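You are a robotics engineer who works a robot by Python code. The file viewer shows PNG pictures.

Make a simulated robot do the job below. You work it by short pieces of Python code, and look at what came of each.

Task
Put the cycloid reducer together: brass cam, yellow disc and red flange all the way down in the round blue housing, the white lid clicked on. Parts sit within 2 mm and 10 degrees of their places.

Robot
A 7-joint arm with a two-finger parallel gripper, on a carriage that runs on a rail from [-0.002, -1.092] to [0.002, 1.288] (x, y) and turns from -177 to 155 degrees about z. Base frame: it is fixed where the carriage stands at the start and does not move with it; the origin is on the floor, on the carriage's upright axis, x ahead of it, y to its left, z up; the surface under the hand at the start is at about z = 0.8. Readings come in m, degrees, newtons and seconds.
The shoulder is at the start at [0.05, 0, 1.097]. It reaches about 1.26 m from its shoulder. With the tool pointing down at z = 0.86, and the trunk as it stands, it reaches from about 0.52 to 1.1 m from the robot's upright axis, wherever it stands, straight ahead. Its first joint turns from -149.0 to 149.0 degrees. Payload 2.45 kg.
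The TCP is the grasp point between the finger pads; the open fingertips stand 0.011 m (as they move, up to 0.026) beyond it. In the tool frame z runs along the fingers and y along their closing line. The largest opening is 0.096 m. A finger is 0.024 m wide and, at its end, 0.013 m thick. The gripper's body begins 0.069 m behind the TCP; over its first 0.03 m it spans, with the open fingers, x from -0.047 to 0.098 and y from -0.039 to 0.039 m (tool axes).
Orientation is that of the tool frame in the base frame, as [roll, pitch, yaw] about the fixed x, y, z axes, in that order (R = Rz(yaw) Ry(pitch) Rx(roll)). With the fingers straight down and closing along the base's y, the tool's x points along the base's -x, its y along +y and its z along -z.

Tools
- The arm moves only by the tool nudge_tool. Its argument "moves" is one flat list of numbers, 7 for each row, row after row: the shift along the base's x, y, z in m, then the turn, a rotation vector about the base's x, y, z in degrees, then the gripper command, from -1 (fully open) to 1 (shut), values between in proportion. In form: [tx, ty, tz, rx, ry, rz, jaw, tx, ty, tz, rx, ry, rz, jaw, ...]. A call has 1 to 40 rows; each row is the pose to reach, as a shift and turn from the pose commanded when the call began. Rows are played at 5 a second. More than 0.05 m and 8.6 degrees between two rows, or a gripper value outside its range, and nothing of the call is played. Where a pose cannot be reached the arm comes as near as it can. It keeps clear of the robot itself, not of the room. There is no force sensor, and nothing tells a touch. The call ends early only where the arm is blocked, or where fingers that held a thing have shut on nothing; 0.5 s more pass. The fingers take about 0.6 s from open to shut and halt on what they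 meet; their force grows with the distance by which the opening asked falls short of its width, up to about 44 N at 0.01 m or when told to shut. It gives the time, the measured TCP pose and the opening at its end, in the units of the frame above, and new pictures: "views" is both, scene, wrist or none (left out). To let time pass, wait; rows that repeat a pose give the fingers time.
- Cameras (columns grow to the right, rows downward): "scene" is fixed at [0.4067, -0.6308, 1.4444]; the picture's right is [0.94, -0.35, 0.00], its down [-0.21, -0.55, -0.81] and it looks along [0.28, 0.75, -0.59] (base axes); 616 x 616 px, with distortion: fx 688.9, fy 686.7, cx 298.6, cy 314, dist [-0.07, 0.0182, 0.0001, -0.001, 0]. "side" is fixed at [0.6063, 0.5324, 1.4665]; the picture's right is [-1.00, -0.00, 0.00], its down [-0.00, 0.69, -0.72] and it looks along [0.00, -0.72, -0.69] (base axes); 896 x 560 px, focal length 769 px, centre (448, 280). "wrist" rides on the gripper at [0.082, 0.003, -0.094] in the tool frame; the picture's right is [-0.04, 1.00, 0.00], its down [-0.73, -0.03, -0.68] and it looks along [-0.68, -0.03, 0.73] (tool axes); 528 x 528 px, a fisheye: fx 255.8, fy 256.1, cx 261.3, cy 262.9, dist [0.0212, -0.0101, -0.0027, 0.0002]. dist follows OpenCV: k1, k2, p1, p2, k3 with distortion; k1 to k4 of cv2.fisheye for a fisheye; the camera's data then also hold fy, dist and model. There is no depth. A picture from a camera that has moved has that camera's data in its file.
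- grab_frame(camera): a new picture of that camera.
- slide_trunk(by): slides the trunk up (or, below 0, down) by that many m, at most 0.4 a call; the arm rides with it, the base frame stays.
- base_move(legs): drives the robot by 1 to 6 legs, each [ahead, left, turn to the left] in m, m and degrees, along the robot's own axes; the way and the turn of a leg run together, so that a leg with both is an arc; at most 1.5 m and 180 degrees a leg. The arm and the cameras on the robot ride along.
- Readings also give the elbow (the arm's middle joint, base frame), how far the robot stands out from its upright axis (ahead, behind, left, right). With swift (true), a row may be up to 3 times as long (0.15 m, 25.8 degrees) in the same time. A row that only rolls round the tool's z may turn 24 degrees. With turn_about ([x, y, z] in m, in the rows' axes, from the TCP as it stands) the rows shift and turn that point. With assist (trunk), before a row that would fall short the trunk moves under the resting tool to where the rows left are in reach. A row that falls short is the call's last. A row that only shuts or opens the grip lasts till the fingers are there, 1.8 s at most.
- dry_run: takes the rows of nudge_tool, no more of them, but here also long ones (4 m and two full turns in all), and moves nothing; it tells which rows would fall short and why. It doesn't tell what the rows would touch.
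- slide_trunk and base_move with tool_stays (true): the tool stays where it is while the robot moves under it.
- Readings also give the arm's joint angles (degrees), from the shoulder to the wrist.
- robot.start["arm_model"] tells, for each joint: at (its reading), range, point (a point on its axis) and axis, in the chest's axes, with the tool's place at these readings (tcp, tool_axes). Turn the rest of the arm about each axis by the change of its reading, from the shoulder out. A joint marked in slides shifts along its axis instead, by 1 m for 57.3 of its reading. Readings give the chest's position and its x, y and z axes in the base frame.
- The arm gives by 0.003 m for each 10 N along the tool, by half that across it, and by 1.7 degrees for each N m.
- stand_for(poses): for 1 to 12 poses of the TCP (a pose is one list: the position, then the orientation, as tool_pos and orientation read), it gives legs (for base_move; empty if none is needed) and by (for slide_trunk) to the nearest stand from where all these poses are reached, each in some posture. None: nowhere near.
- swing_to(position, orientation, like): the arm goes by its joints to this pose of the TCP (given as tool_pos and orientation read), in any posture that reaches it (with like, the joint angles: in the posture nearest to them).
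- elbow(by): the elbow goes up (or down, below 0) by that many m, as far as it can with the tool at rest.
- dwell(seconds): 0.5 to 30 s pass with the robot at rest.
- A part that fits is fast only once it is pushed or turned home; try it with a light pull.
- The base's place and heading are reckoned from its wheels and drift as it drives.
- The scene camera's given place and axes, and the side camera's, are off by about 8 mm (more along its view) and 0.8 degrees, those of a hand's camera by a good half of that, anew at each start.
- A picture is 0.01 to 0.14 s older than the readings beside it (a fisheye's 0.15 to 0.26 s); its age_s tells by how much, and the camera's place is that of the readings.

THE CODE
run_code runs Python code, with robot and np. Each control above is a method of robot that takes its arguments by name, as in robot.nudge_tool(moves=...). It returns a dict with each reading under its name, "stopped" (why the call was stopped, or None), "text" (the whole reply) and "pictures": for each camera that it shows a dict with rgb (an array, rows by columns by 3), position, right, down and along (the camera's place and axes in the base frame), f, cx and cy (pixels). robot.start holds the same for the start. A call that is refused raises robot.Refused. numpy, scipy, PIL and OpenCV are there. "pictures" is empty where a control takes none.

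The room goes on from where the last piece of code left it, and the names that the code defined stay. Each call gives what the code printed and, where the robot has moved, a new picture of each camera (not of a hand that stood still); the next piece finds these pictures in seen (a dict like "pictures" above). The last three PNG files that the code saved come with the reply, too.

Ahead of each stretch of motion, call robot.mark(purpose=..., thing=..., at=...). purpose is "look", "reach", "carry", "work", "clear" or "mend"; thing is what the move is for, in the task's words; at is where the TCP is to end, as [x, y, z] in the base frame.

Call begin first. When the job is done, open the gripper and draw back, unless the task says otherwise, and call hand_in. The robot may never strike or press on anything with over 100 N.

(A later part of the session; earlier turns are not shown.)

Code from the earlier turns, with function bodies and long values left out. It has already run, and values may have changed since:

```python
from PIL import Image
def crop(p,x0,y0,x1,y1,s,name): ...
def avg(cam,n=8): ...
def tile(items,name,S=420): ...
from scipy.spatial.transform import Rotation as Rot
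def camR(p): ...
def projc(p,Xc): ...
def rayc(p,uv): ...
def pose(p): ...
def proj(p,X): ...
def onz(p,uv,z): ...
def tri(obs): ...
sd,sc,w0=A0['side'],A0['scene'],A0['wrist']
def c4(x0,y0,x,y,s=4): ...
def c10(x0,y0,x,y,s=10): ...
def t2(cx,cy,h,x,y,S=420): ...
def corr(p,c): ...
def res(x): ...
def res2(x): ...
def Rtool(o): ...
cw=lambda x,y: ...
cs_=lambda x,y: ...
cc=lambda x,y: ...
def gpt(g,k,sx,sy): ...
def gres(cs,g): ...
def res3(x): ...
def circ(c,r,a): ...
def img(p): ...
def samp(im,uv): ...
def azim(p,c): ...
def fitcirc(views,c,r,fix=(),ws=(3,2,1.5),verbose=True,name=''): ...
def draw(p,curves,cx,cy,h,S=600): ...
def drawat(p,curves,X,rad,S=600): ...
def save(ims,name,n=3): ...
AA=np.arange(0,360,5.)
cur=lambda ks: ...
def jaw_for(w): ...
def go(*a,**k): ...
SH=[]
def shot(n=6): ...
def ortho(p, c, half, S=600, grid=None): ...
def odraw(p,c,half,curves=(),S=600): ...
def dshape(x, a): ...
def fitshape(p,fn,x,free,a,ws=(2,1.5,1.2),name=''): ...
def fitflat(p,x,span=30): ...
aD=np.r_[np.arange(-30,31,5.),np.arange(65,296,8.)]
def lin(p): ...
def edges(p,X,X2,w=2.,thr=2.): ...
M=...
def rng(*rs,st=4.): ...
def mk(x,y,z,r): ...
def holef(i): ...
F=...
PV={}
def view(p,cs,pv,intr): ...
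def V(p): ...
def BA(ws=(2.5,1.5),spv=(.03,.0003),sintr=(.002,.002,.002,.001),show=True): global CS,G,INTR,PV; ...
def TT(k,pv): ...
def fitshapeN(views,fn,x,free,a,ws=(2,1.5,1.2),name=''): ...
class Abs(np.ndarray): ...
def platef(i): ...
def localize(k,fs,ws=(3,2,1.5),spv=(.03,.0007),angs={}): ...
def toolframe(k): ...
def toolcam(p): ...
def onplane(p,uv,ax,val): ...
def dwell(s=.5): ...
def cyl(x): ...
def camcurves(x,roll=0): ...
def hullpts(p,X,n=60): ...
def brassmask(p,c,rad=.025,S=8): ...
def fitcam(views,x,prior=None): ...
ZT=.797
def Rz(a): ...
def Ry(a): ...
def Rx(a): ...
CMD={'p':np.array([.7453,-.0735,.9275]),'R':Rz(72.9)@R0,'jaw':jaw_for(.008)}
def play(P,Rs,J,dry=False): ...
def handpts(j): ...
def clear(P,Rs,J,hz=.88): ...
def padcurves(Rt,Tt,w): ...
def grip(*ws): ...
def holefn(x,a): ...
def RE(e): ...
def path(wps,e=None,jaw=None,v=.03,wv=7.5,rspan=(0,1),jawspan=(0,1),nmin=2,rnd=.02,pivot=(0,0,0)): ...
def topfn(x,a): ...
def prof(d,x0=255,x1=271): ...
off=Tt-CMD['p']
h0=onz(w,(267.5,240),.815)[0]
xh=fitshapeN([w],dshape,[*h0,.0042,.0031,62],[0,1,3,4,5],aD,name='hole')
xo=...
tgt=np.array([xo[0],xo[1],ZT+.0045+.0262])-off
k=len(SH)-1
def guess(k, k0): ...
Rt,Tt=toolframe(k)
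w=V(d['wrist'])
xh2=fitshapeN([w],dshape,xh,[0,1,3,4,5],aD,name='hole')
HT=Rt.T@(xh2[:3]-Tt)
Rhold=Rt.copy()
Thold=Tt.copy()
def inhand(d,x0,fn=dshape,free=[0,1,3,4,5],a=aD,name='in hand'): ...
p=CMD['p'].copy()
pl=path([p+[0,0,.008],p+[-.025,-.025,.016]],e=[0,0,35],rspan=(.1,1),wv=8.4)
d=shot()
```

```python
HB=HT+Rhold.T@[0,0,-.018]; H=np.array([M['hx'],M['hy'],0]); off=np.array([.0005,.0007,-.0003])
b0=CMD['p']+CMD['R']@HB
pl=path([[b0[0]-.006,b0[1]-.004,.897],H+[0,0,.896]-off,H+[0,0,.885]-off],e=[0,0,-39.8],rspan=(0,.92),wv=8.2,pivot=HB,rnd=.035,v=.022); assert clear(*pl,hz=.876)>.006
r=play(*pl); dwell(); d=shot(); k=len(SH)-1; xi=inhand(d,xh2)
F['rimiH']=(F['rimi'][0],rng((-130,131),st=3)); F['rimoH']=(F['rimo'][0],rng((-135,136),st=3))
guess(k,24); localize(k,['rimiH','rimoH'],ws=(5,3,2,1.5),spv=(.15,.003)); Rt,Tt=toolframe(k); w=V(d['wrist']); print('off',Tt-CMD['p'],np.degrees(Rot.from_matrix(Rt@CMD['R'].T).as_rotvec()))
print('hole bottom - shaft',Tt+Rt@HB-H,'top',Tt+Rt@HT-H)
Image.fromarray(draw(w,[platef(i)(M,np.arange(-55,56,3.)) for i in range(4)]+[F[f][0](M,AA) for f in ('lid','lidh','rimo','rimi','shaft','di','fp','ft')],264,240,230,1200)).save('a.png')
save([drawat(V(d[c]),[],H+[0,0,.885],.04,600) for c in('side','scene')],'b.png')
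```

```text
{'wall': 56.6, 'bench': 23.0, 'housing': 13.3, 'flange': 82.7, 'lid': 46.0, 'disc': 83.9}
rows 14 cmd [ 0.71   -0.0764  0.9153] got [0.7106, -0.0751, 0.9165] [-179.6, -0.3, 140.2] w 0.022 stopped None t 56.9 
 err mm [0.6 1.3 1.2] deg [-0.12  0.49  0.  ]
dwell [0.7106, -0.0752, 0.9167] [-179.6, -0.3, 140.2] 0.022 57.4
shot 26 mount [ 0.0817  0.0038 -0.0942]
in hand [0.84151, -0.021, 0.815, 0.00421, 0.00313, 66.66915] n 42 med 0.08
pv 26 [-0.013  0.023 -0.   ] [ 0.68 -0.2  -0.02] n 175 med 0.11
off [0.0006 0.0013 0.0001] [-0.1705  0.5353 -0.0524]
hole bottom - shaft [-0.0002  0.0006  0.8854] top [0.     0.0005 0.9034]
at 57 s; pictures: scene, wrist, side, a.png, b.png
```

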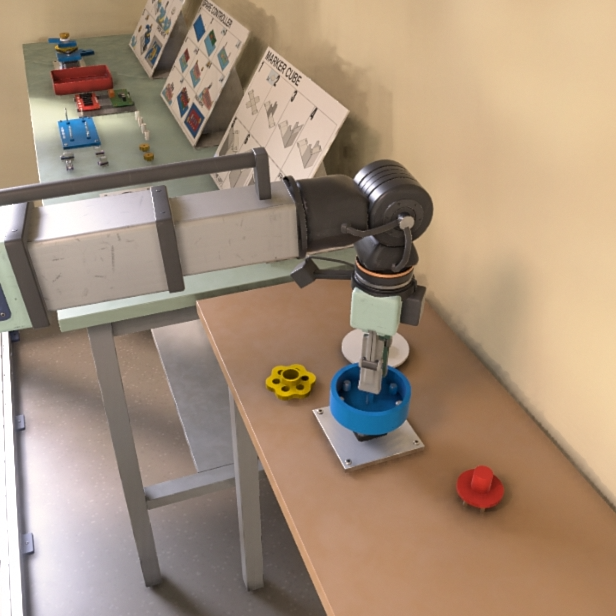

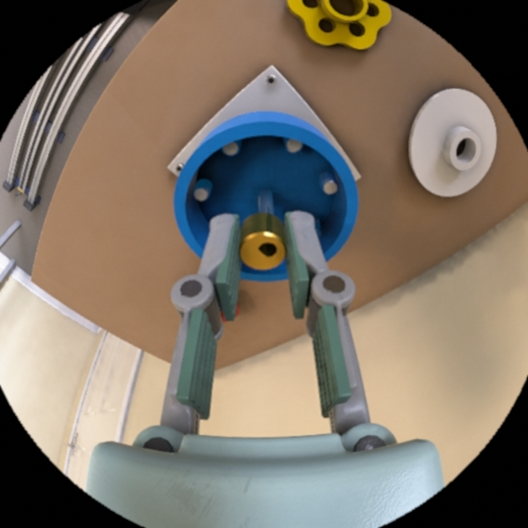

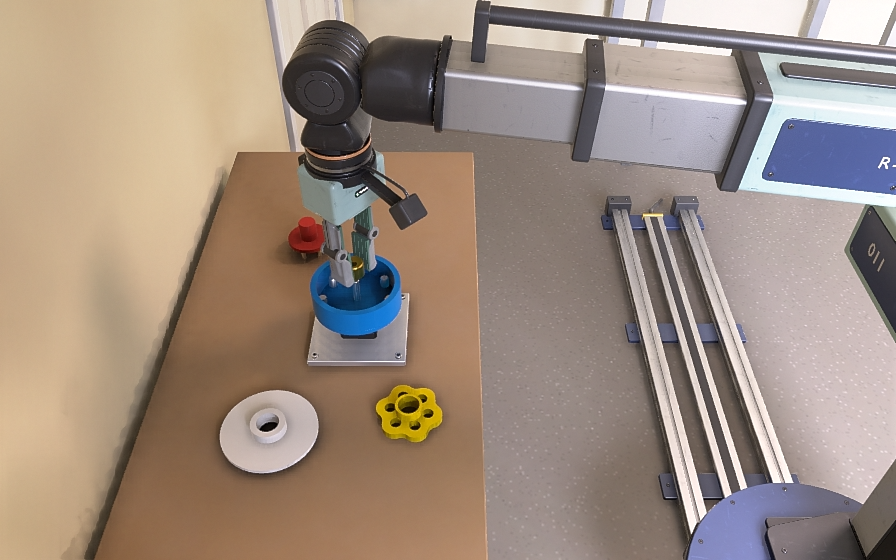

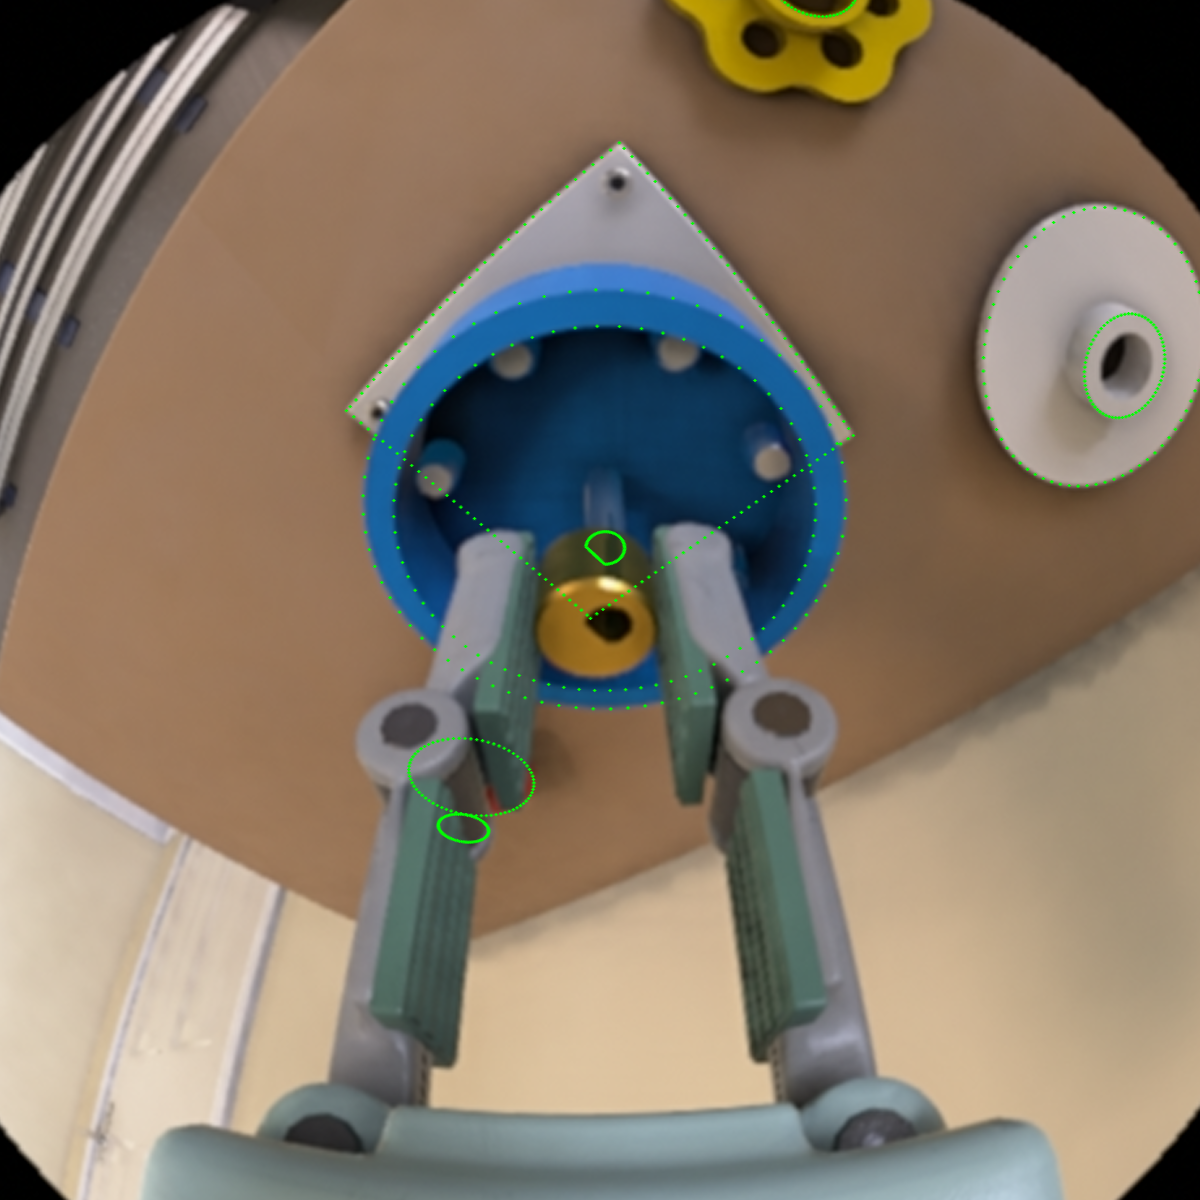

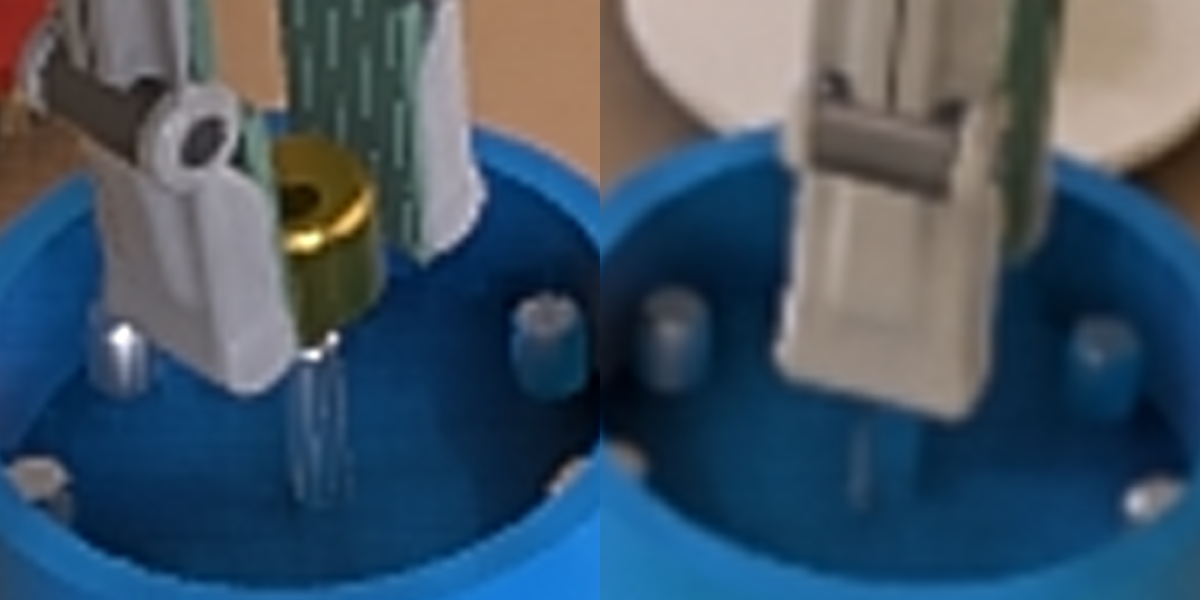

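```python
for nm,vw in (('side',[(V(sd),(130,230))]),('scene',[(V(sc),(130,230))]),('w1',[(V(SH[1]['wrist']),(0,360))]),('w8',[(V(SH[8]['wrist']),(150,270))])):
    fitcirc(vw,[M['hx'],M['hy'],.849],M['ri'],fix=(0,1,3),name='floor '+nm,ws=(4,2))
def pinsfn(x,a):
    a=np.asarray(a); i=np.floor(a/360+1e-9); ph=np.radians(x[2]+i*360/7); b=np.radians(a)
    return np.c_[M['hx']+x[0]*np.cos(ph)+x[3]*np.cos(b),M['hy']+x[0]*np.sin(ph)+x[3]*np.sin(b),np.full(len(a),x[1])]
xp=fitshapeN([V(w0),V(SH[1]['wrist']),V(SH[8]['wrist'])],pinsfn,[.038,.8595,-90.2,.0035],[0,1,2,3],np.arange(0,2520,20.),name='pins')
F['plH1']=(platef(1),np.arange(-50,51,4.).view(Abs)); F['plH2']=(platef(2),np.arange(-50,51,4.).view(Abs))
LH=['rimiH','rimoH','plH1','plH2','lid','lidi']
localize(26,LH,spv=(.15,.003)); Rt,Tt=toolframe(26); hb=Tt+Rt@HB; print('hb',hb-H,'axis',Rt@(HT-HB)/.018)
b0=CMD['p']+CMD['R']@HB; off=hb-b0
r=go([H+[0,0,.8825]-off,H+[0,0,.8745]-off],e=[0.1,-.5,-39.5],pivot=HB,rspan=(0,.3),v=.003,rnd=.001); dwell(); d=shot(); k=len(SH)-1; xi=inhand(d,xh2)
guess(k,k-1); localize(k,LH,ws=(4,2,1.5),spv=(.15,.003)); Rt,Tt=toolframe(k); print('hole bottom - shaft',Tt+Rt@HB-H,'top',Tt+Rt@HT-H)
save([drawat(V(d[c]),[],H+[0,0,.88],.04,460) for c in('side','scene','wrist')],'b.png')
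```

```text
floor side [710.27 -72.76 849.25  43.5 ] n 24 med 0.17
floor scene [710.27 -72.76 848.5   43.5 ] n 20 med 0.56
floor w1 [710.27 -72.76 849.29  43.5 ] n 54 med 0.12
floor w8 [710.27 -72.76 848.45  43.5 ] n 13 med 0.37
pins [0.03791, 0.8602, -90.01803, 0.00379] n 326 med 0.14
pv 26 [-0.154 -0.127  0.034] [ 0.6  -0.13 -0.05] n 309 med 0.09
hb [-0.0002  0.0006  0.8853] axis [0.0078 0.0018 1.    ]
rows 5 cmd [ 0.7099 -0.077   0.9044] got [0.7088, -0.0751, 0.9053] [179.8, 0.2, 140.2] w 0.022 stopped None t 58.7 
 err mm [-1.1  1.9  0.9] deg [-0.07  0.22 -0.3 ]
dwell [0.7088, -0.0751, 0.9052] [179.8, 0.2, 140.2] 0.022 59.2
shot 27 mount [ 0.0804  0.0046 -0.0949]
in hand [0.84151, -0.021, 0.815, 0.00422, 0.00312, 67.06362] n 42 med 0.09
pv 27 [-0.09  -0.121  0.023] [ 0.63 -0.42 -0.28] n 294 med 0.09
hole bottom - shaft [-0.0002  0.0005  0.8741] top [-0.0002  0.0005  0.8921]
at 59 s; pictures: scene, wrist, side, b.png
```

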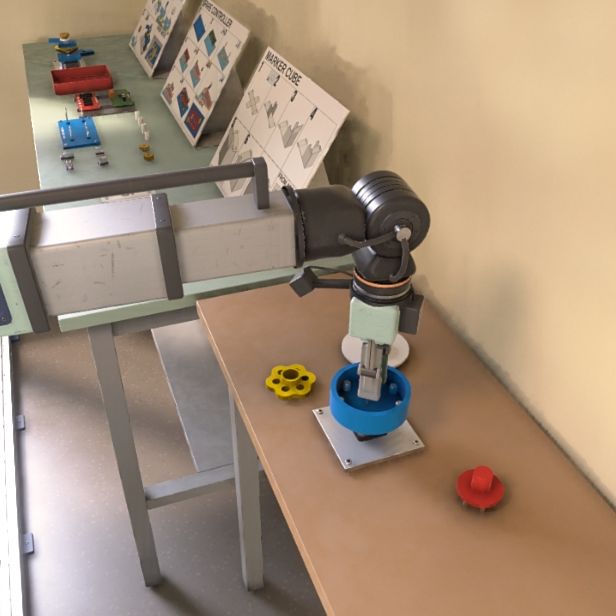

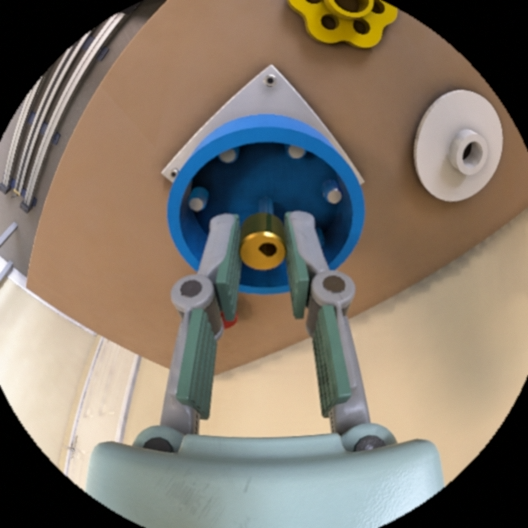

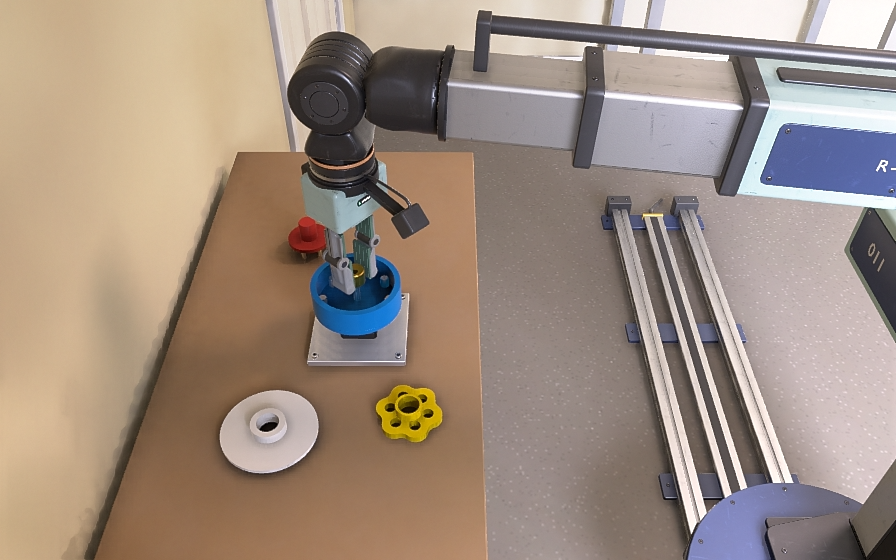

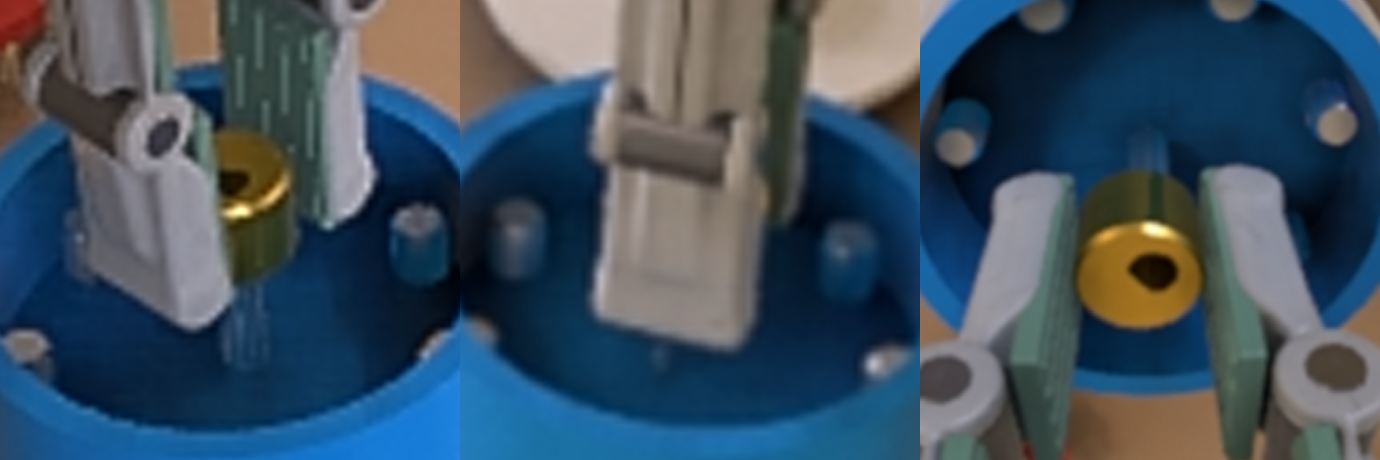

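```python
ZF=.849
p=CMD['p'].copy()
r=go([p+[0,0,-.0258]],v=.006); dwell(); d=shot(); k=len(SH)-1
guess(k,k-1); localize(k,LH,ws=(5,3,2,1.5),spv=(.15,.003)); Rt,Tt=toolframe(k); print('hole bottom - shaft',Tt+Rt@HB-H,'top',Tt+Rt@HT-H)
camgoal=[circ(H+[0,-.003,ZF+.018],.0099,AA),circ(H+[0,-.003,ZF],.011,AA),F['shaft'][0](M,AA)]
save([drawat(V(d[c]),cv,H+[0,0,.865],.04,460) for cv in ([],camgoal) for c in('side','scene','wrist')],'b.png')
```

```text
rows 6 cmd [ 0.7099 -0.077   0.8786] got [0.71, -0.0754, 0.8816] [179.8, 0.2, 140.2] w 0.022 stopped None t 60.8 
 err mm [0.1 1.6 3. ] deg [-0.07  0.22 -0.3 ]
dwell [0.71, -0.0754, 0.8816] [179.8, 0.2, 140.2] 0.022 61.3
shot 28 mount [ 0.0818  0.005  -0.0926]
pv 28 [-0.075 -0.043  0.076] [ 0.29 -1.29  0.75] n 266 med 0.1
hole bottom - shaft [-0.0001  0.0004  0.8493] top [-0.0002  0.0003  0.8673]
at 61 s; pictures: scene, wrist, side, b.png
```

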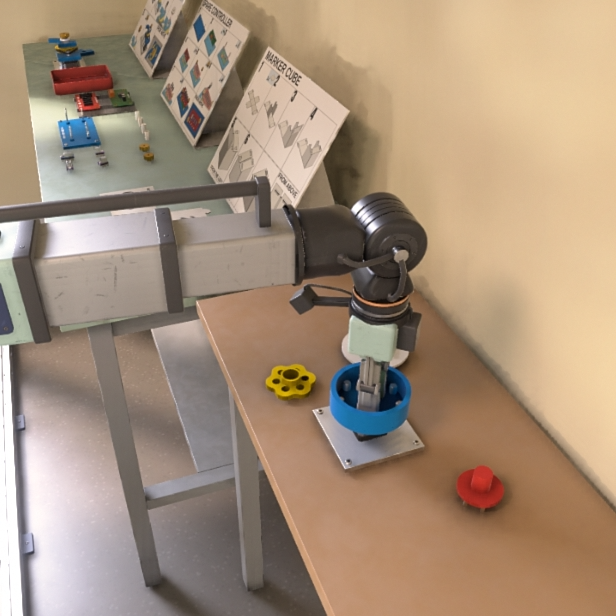

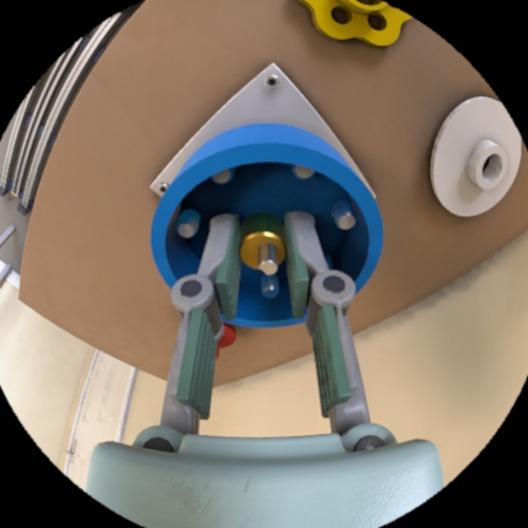

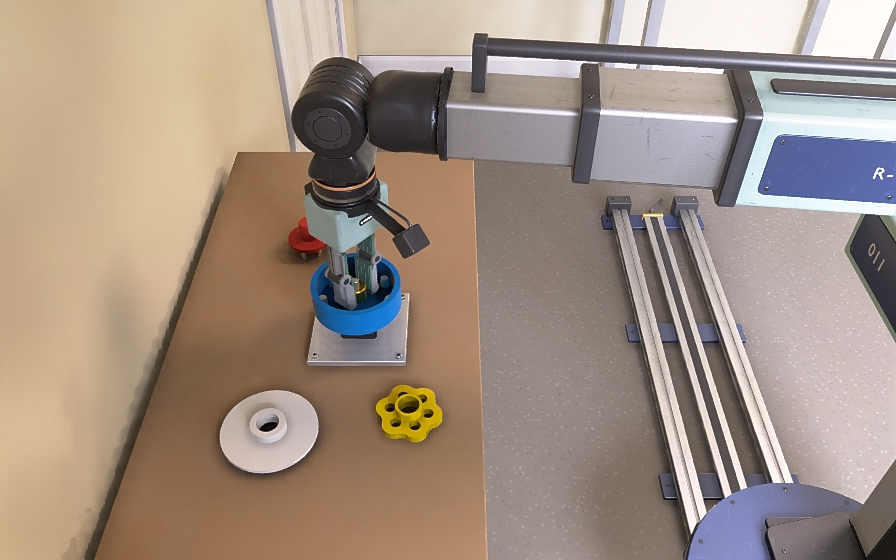

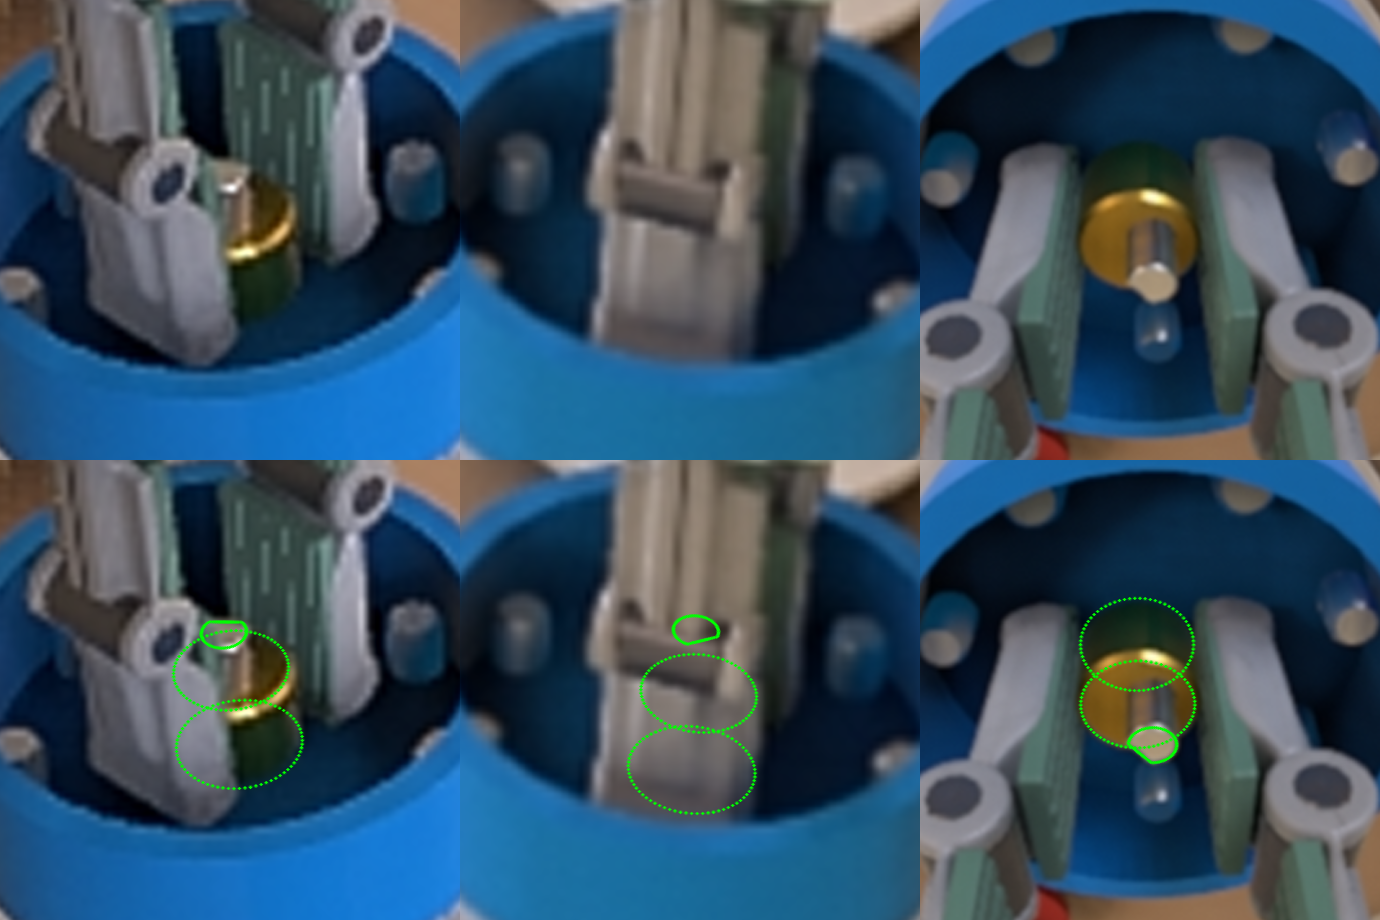

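```python
def cycl(x,a):
    # x: cx,cy,z,lobe azimuth,pin radius+play
    t=np.radians(np.asarray(a,float)); Rr,e,N=.038,.003,7
    ps=np.arctan2(np.sin((1-N)*t),Rr/(e*N)-np.cos((1-N)*t))
    X=Rr*np.cos(t)-x[4]*np.cos(t+ps)-e*np.cos(N*t); Y=-Rr*np.sin(t)+x[4]*np.sin(t+ps)+e*np.sin(N*t); b=np.radians(x[3]+30)
    return np.c_[x[0]+X*np.cos(b)-Y*np.sin(b),x[1]+X*np.sin(b)+Y*np.cos(b),np.full(len(t),x[2])]
xd=fitshapeN([V(w0)],cycl,[M['dx'],M['dy'],M['dz'],M['da'],.0043],[0,1,3,4],np.arange(0,360,3.),name='disc outline')
p=CMD['p'].copy()
robot.mark(purpose='clear',thing='brass cam',at=[float(p[0]),float(p[1]),.92])
r=grip(.028)
off=np.array([.0004,.0013,0]); Td=np.array([M['dx'],M['dy'],M['dz']+.0028+.026])-off
pl=path([p+[0,0,.055],[Td[0],Td[1],.92],Td],e=[0,0,-10.3],jaw=jaw_for(.046),rspan=(.18,.8),jawspan=(.2,.5),rnd=.035,v=.03)
P=pl[0]; print(np.round(P[:9],4)); clear(P[5:],pl[1][5:],pl[2][5:])
robot.mark(purpose='reach',thing='yellow disc',at=[float(v) for v in Td])
r=play(*pl); dwell(); d=shot(); k=len(SH)-1
guess(k,27); w=V(d['wrist'])
Image.fromarray(draw(w,[platef(i)(M,np.arange(-55,56,3.)) for i in range(4)]+[F[f][0](M,AA) for f in ('lid','lidh','rimo','di')]+[cycl(xd,AA)],264,240,230,1200)).save('a.png')
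save([drawat(V(d[c]),camgoal,H+[0,0,.865],.04,600) for c in('side','scene')],'b.png')
```

```text
disc outline [0.64844, 0.04932, 0.80506, -10.3601, 0.00544] n 120 med 0.07
rows 1 cmd [ 0.7099 -0.077   0.8786] got [0.711, -0.0766, 0.8796] [179.8, 0.1, 140.7] w 0.0285 stopped None t 61.9 
 err mm [1.1 0.4 1. ] deg [-0.01  0.3   0.2 ]
[[ 0.7099 -0.077   0.8834]
 [ 0.7099 -0.077   0.8977]
 [ 0.7085 -0.0741  0.9211]
 [ 0.6974 -0.0518  0.9309]
 [ 0.6848 -0.0262  0.9281]
 [ 0.6722 -0.0007  0.9253]
 [ 0.6596  0.0248  0.9218]
 [ 0.6499  0.0444  0.9049]
 [ 0.6481  0.048   0.8768]]
{'wall': 204.7, 'bench': 10.9, 'housing': 19.2, 'flange': 165.6, 'lid': 71.1, 'disc': -8.1}
rows 12 cmd [0.6481 0.048  0.8339] got [0.6481, 0.0487, 0.8344] [-179.8, -0.1, 169.5] w 0.0455 stopped None t 64.7 
 err mm [0.  0.7 0.5] deg [-0.18  0.13 -0.2 ]
dwell [0.6481, 0.0487, 0.8352] [-179.8, -0.1, 169.5] 0.0455 65.2
shot 29 mount [ 0.081   0.0058 -0.0943]
at 65 s; pictures: scene, wrist, side, a.png, b.png
```

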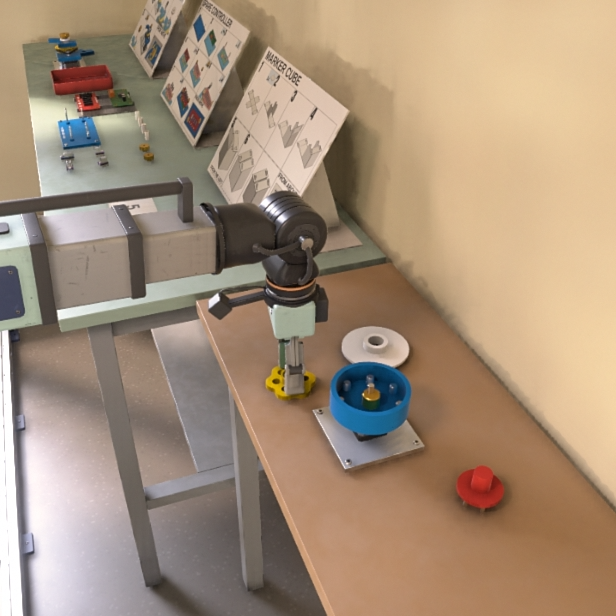

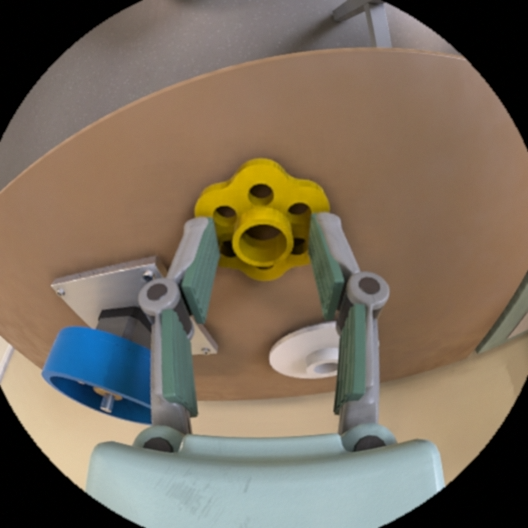

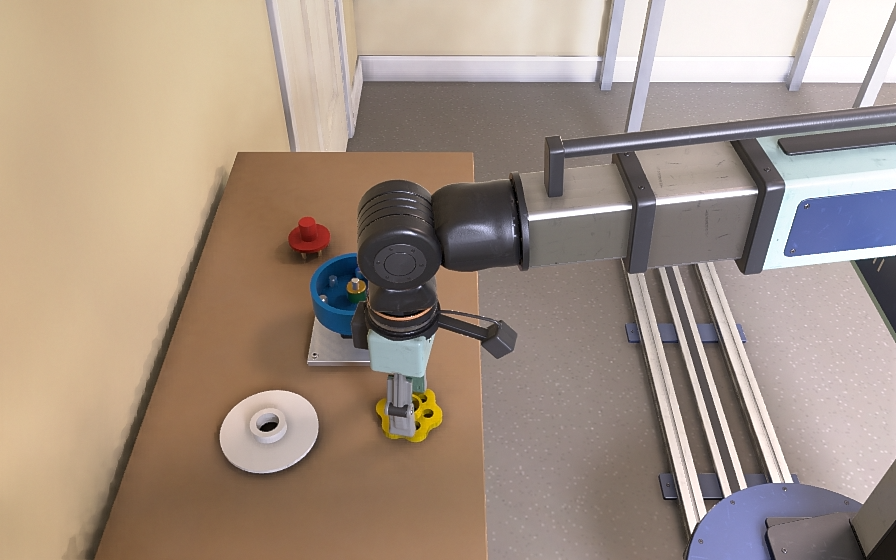

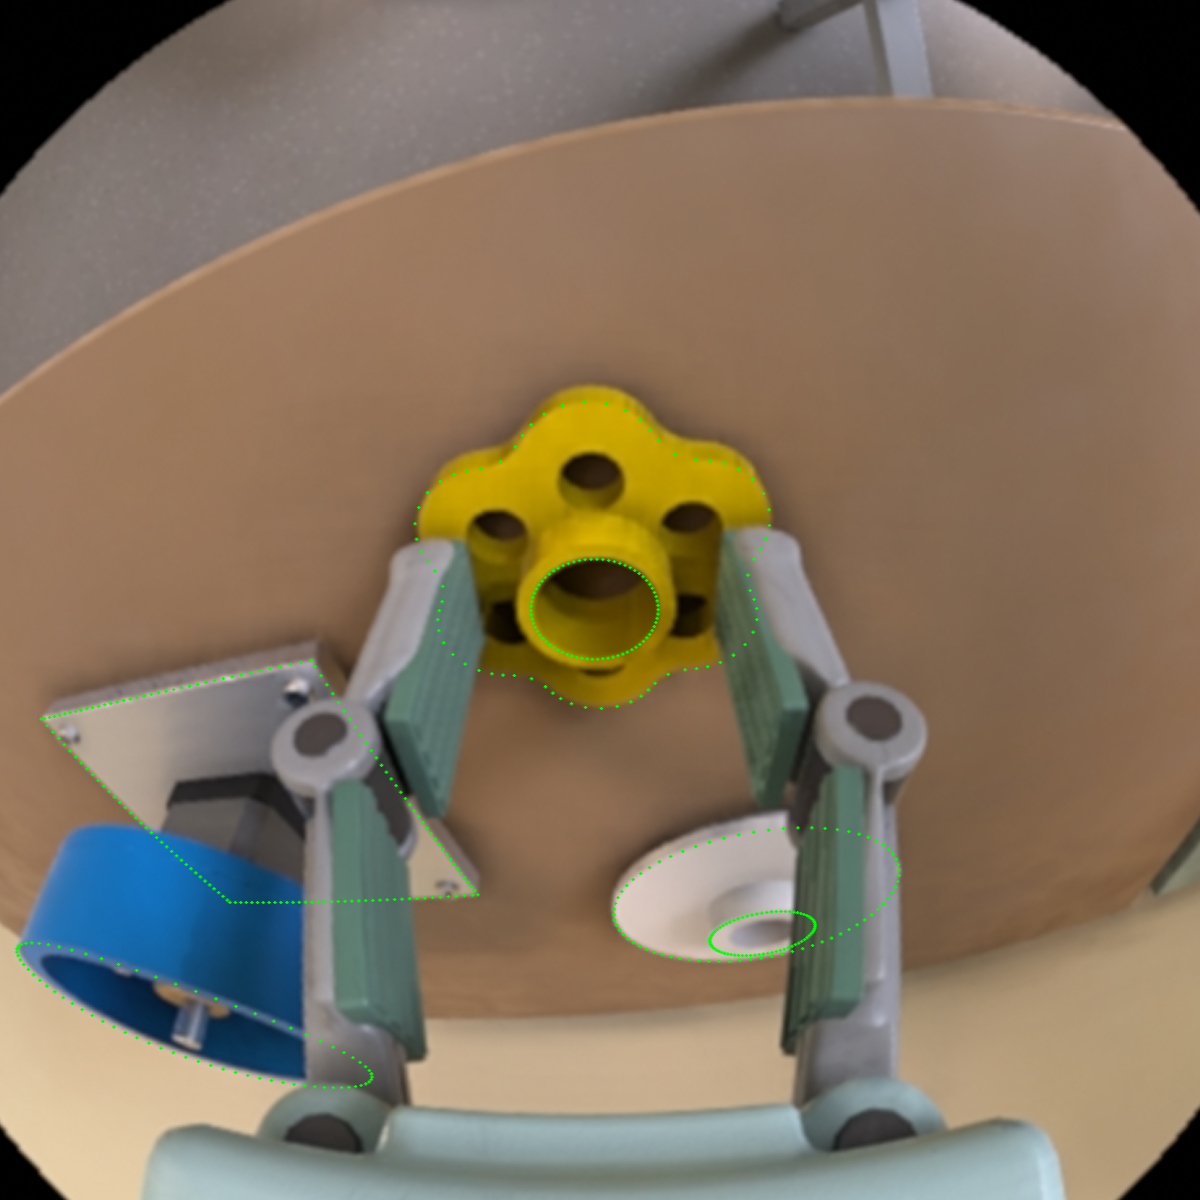

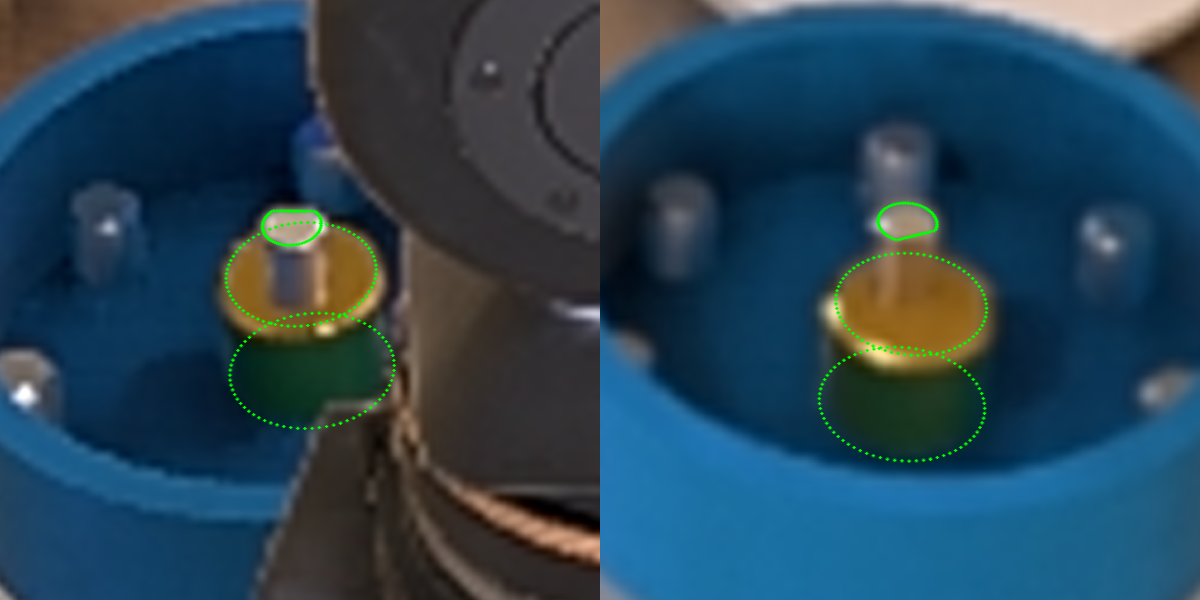

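```python
LD=['di','hole2','hole3','hole4','plH2','lid','rimo']
localize(29,LD,ws=(2,1.5),spv=(.15,.003)); Rt,Tt=toolframe(29); dl=np.array([M['dx'],M['dy'],M['dz']+.0026+.0262])-Tt; print('off',Tt-CMD['p'],'to go',dl,np.degrees(Rot.from_matrix(Rt@CMD['R'].T).as_rotvec()))
if np.abs(dl).max()>.001: r=play([CMD['p']+dl],[CMD['R']],[jaw_for(.034)]); r=grip(.024)
else: r=grip(.033,.024)
dwell(); d=shot(); k=len(SH)-1; kD=k
# pose of the hand: from the still landmarks
PV[k]=PV[29].copy(); PV[k][3:]+=SH[29]['wrist']['position']-d['wrist']['position']+CMD['p']-SH[29]['cmd']['p']
Rhold,Thold=toolframe(k); w=V(d['wrist'])
def borefn(x,a): return circ(x,x[3],a)
xb=fitshapeN([w],borefn,[M['dx'],M['dy'],M['dhz'],M['dir']],[0,1,3],AA,name='bore')
aC=np.arange(130,270,2.)
xd2=fitshapeN([w],cycl,xd,[0,1,3],aC,name='outline')
def holesfn(x,a):
    a=np.asarray(a); i=np.floor(a/360+1e-9); ph=np.radians(x[3]+i*60); b=np.radians(a)
    return np.c_[x[0]+M['dR']*np.cos(ph)+x[4]*np.cos(b),x[1]+M['dR']*np.sin(ph)+x[4]*np.sin(b),np.full(len(a),x[2])]
aH=np.arange(720,1800,10.)
xo=fitshapeN([w],holesfn,[M['dx'],M['dy'],M['dz'],M['da'],M['dr']],[0,1,3,4],aH,name='holes')
save([odraw(w,xo,.045,[cycl(xd2,aC),holesfn(xo,aH)],650),drawat(w,[borefn(xb,AA)],xb[:3],.05,650)],'a.png')
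```

```text
pv 29 [-0.205 -0.099  0.02 ] [-0.02 -1.01 -0.18] n 228 med 0.12
off [ 0.0003  0.0016 -0.0001] to go [ 0.0001 -0.0003  0.0001] [-0.404   0.0255 -0.261 ]
rows 2 cmd [0.6481 0.048  0.8339] got [0.6481, 0.0487, 0.8351] [-179.8, -0.1, 169.5] w 0.0283 stopped None t 66.2 
 err mm [0.  0.7 1.2] deg [-0.18  0.13 -0.2 ]
dwell [0.6481, 0.0487, 0.8351] [-179.8, -0.1, 169.5] 0.0283 66.7
shot 30 mount [ 0.081   0.0058 -0.0944]
bore [0.64843, 0.04927, 0.81506, 0.0114] n 70 med 0.18
outline [0.64863, 0.04939, 0.80506, -10.22445, 0.00544] n 67 med 0.14
holes [0.64846, 0.04937, 0.80506, -10.12744, 0.00594] n 86 med 0.09
at 67 s; pictures: scene, wrist, side, a.png
```

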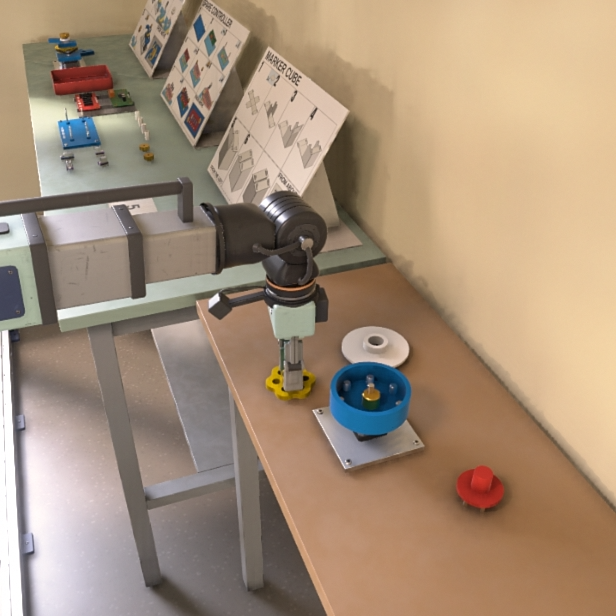

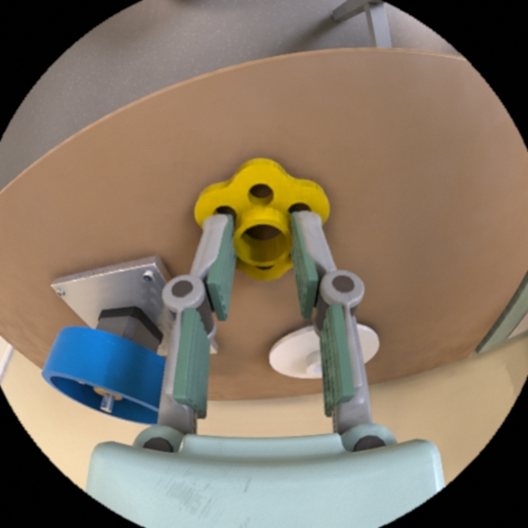

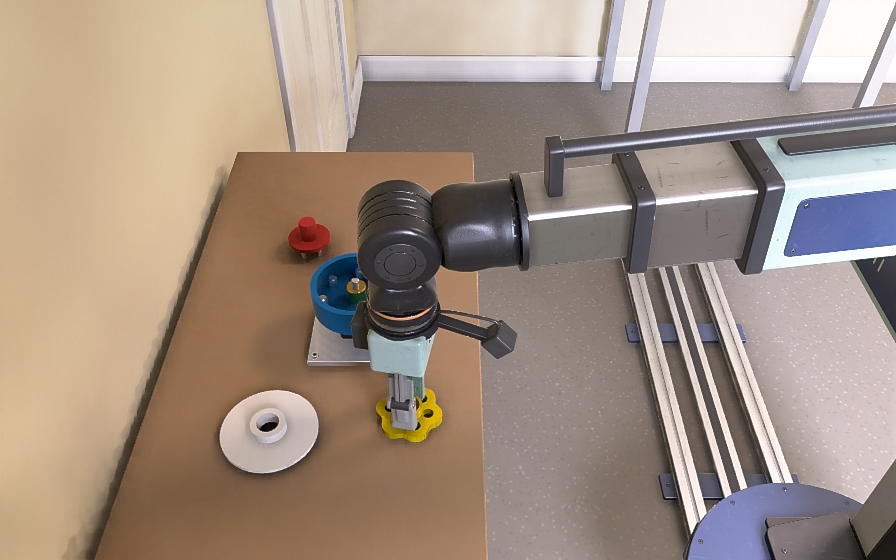

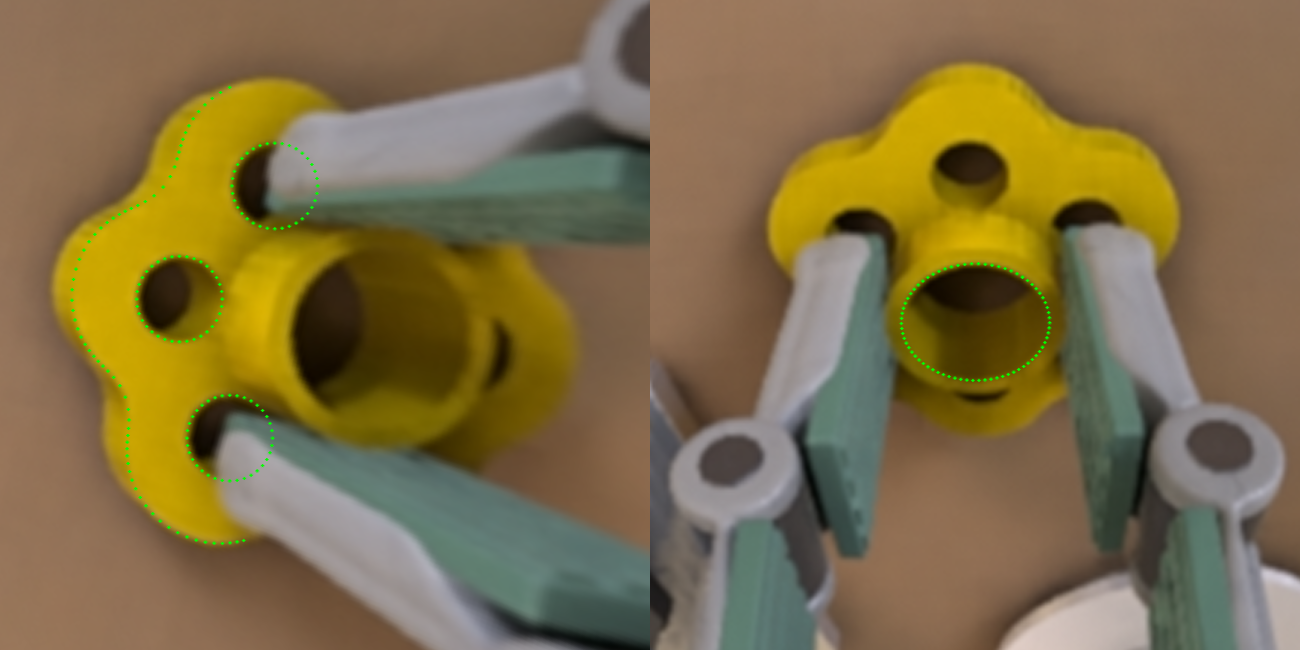

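```python
DB=Rhold.T@(np.array([xb[0],xb[1],ZT])-Thold); DU=Rhold.T@[0,0,1.]; DX=Rhold.T@[np.cos(np.radians(-10.2)),np.sin(np.radians(-10.2)),0]
CC=H+[0,-.003,0]; off=np.array([.0004,.0014,0]); b0=CMD['p']+CMD['R']@DB
pl=path([[b0[0]+.003,b0[1]-.005,.898],CC+[0,0,.896]-off,CC+[0,0,.873]-off],e=[0,0,-.1],rspan=(.15,.85),pivot=DB,rnd=.04,v=.024)
B=pl[0]+pl[1]@DB; print(np.round(np.c_[np.hypot(*(B-CC)[:,:2].T),B[:,2]],3).tolist())
robot.mark(purpose='carry',thing='yellow disc',at=[float(CC[0]),float(CC[1]),.886])
r=play(*pl); dwell(); d=shot(); k=len(SH)-1
inhand(d,xb,borefn,[0,1,3],AA); inhand(d,xo,holesfn,[0,1,3,4],aH)
F['plA']=(platef(2),np.arange(-50,51,4.).view(Abs)); F['plB']=(platef(1),np.arange(10,53,3.).view(Abs)); F['plC']=(platef(3),np.arange(-53,-10,3.).view(Abs))
LH=['rimiH','rimoH','plA','plB','plC','lid','lidi','fp']
guess(k,29); localize(k,LH,ws=(4,3,2,1.5),spv=(.15,.003)); Rt,Tt=toolframe(k); w=V(d['wrist'])
def rep(): v_=Rt@DX; print('bottom',Tt+Rt@DB-CC,'up',Rt@DU,'azimuth',np.degrees(np.arctan2(v_[1],v_[0])),'off',Tt-CMD['p'])
rep()
Image.fromarray(draw(w,[platef(i)(M,np.arange(-55,56,3.)) for i in range(4)]+[F[f][0](M,AA) for f in ('lid','lidh','rimo','rimi','shaft','fp','ft')],264,240,230,1200)).save('a.png')
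save([drawat(V(d[c]),[],H+[0,0,.875],.06,600) for c in('side','scene')],'b.png')
```

```text
[[0.138, 0.8], [0.138, 0.81], [0.137, 0.826], [0.135, 0.848], [0.133, 0.871], [0.121, 0.89], [0.1, 0.897], [0.077, 0.897], [0.054, 0.897], [0.031, 0.896], [0.01, 0.896], [0.001, 0.886], [0.001, 0.876], [0.001, 0.873]]
rows 14 cmd [ 0.7098 -0.0771  0.9098] got [0.7101, -0.0757, 0.9101] [-179.7, -0.3, -180.0] w 0.0283 stopped None t 69.9 
 err mm [0.3 1.4 0.3] deg [-0.3  0.3  0.1]
dwell [0.7103, -0.0759, 0.9104] [-179.7, -0.3, -180.0] 0.0283 70.4
shot 31 mount [ 0.0813  0.0044 -0.0945]
in hand [0.64844, 0.04934, 0.81506, 0.01137] n 66 med 0.1
in hand [0.64851, 0.04938, 0.80506, -10.12338, 0.00595] n 88 med 0.1
pv 31 [-0.158 -0.174 -0.003] [-0.02 -0.65 -0.06] n 320 med 0.12
bottom [-0.0003 -0.0003  0.8725] up [0.0032 0.0001 1.    ] azimuth 0.39508230760427465 off [ 0.0001  0.0013 -0.0005]
at 70 s; pictures: scene, wrist, side, a.png, b.png
```

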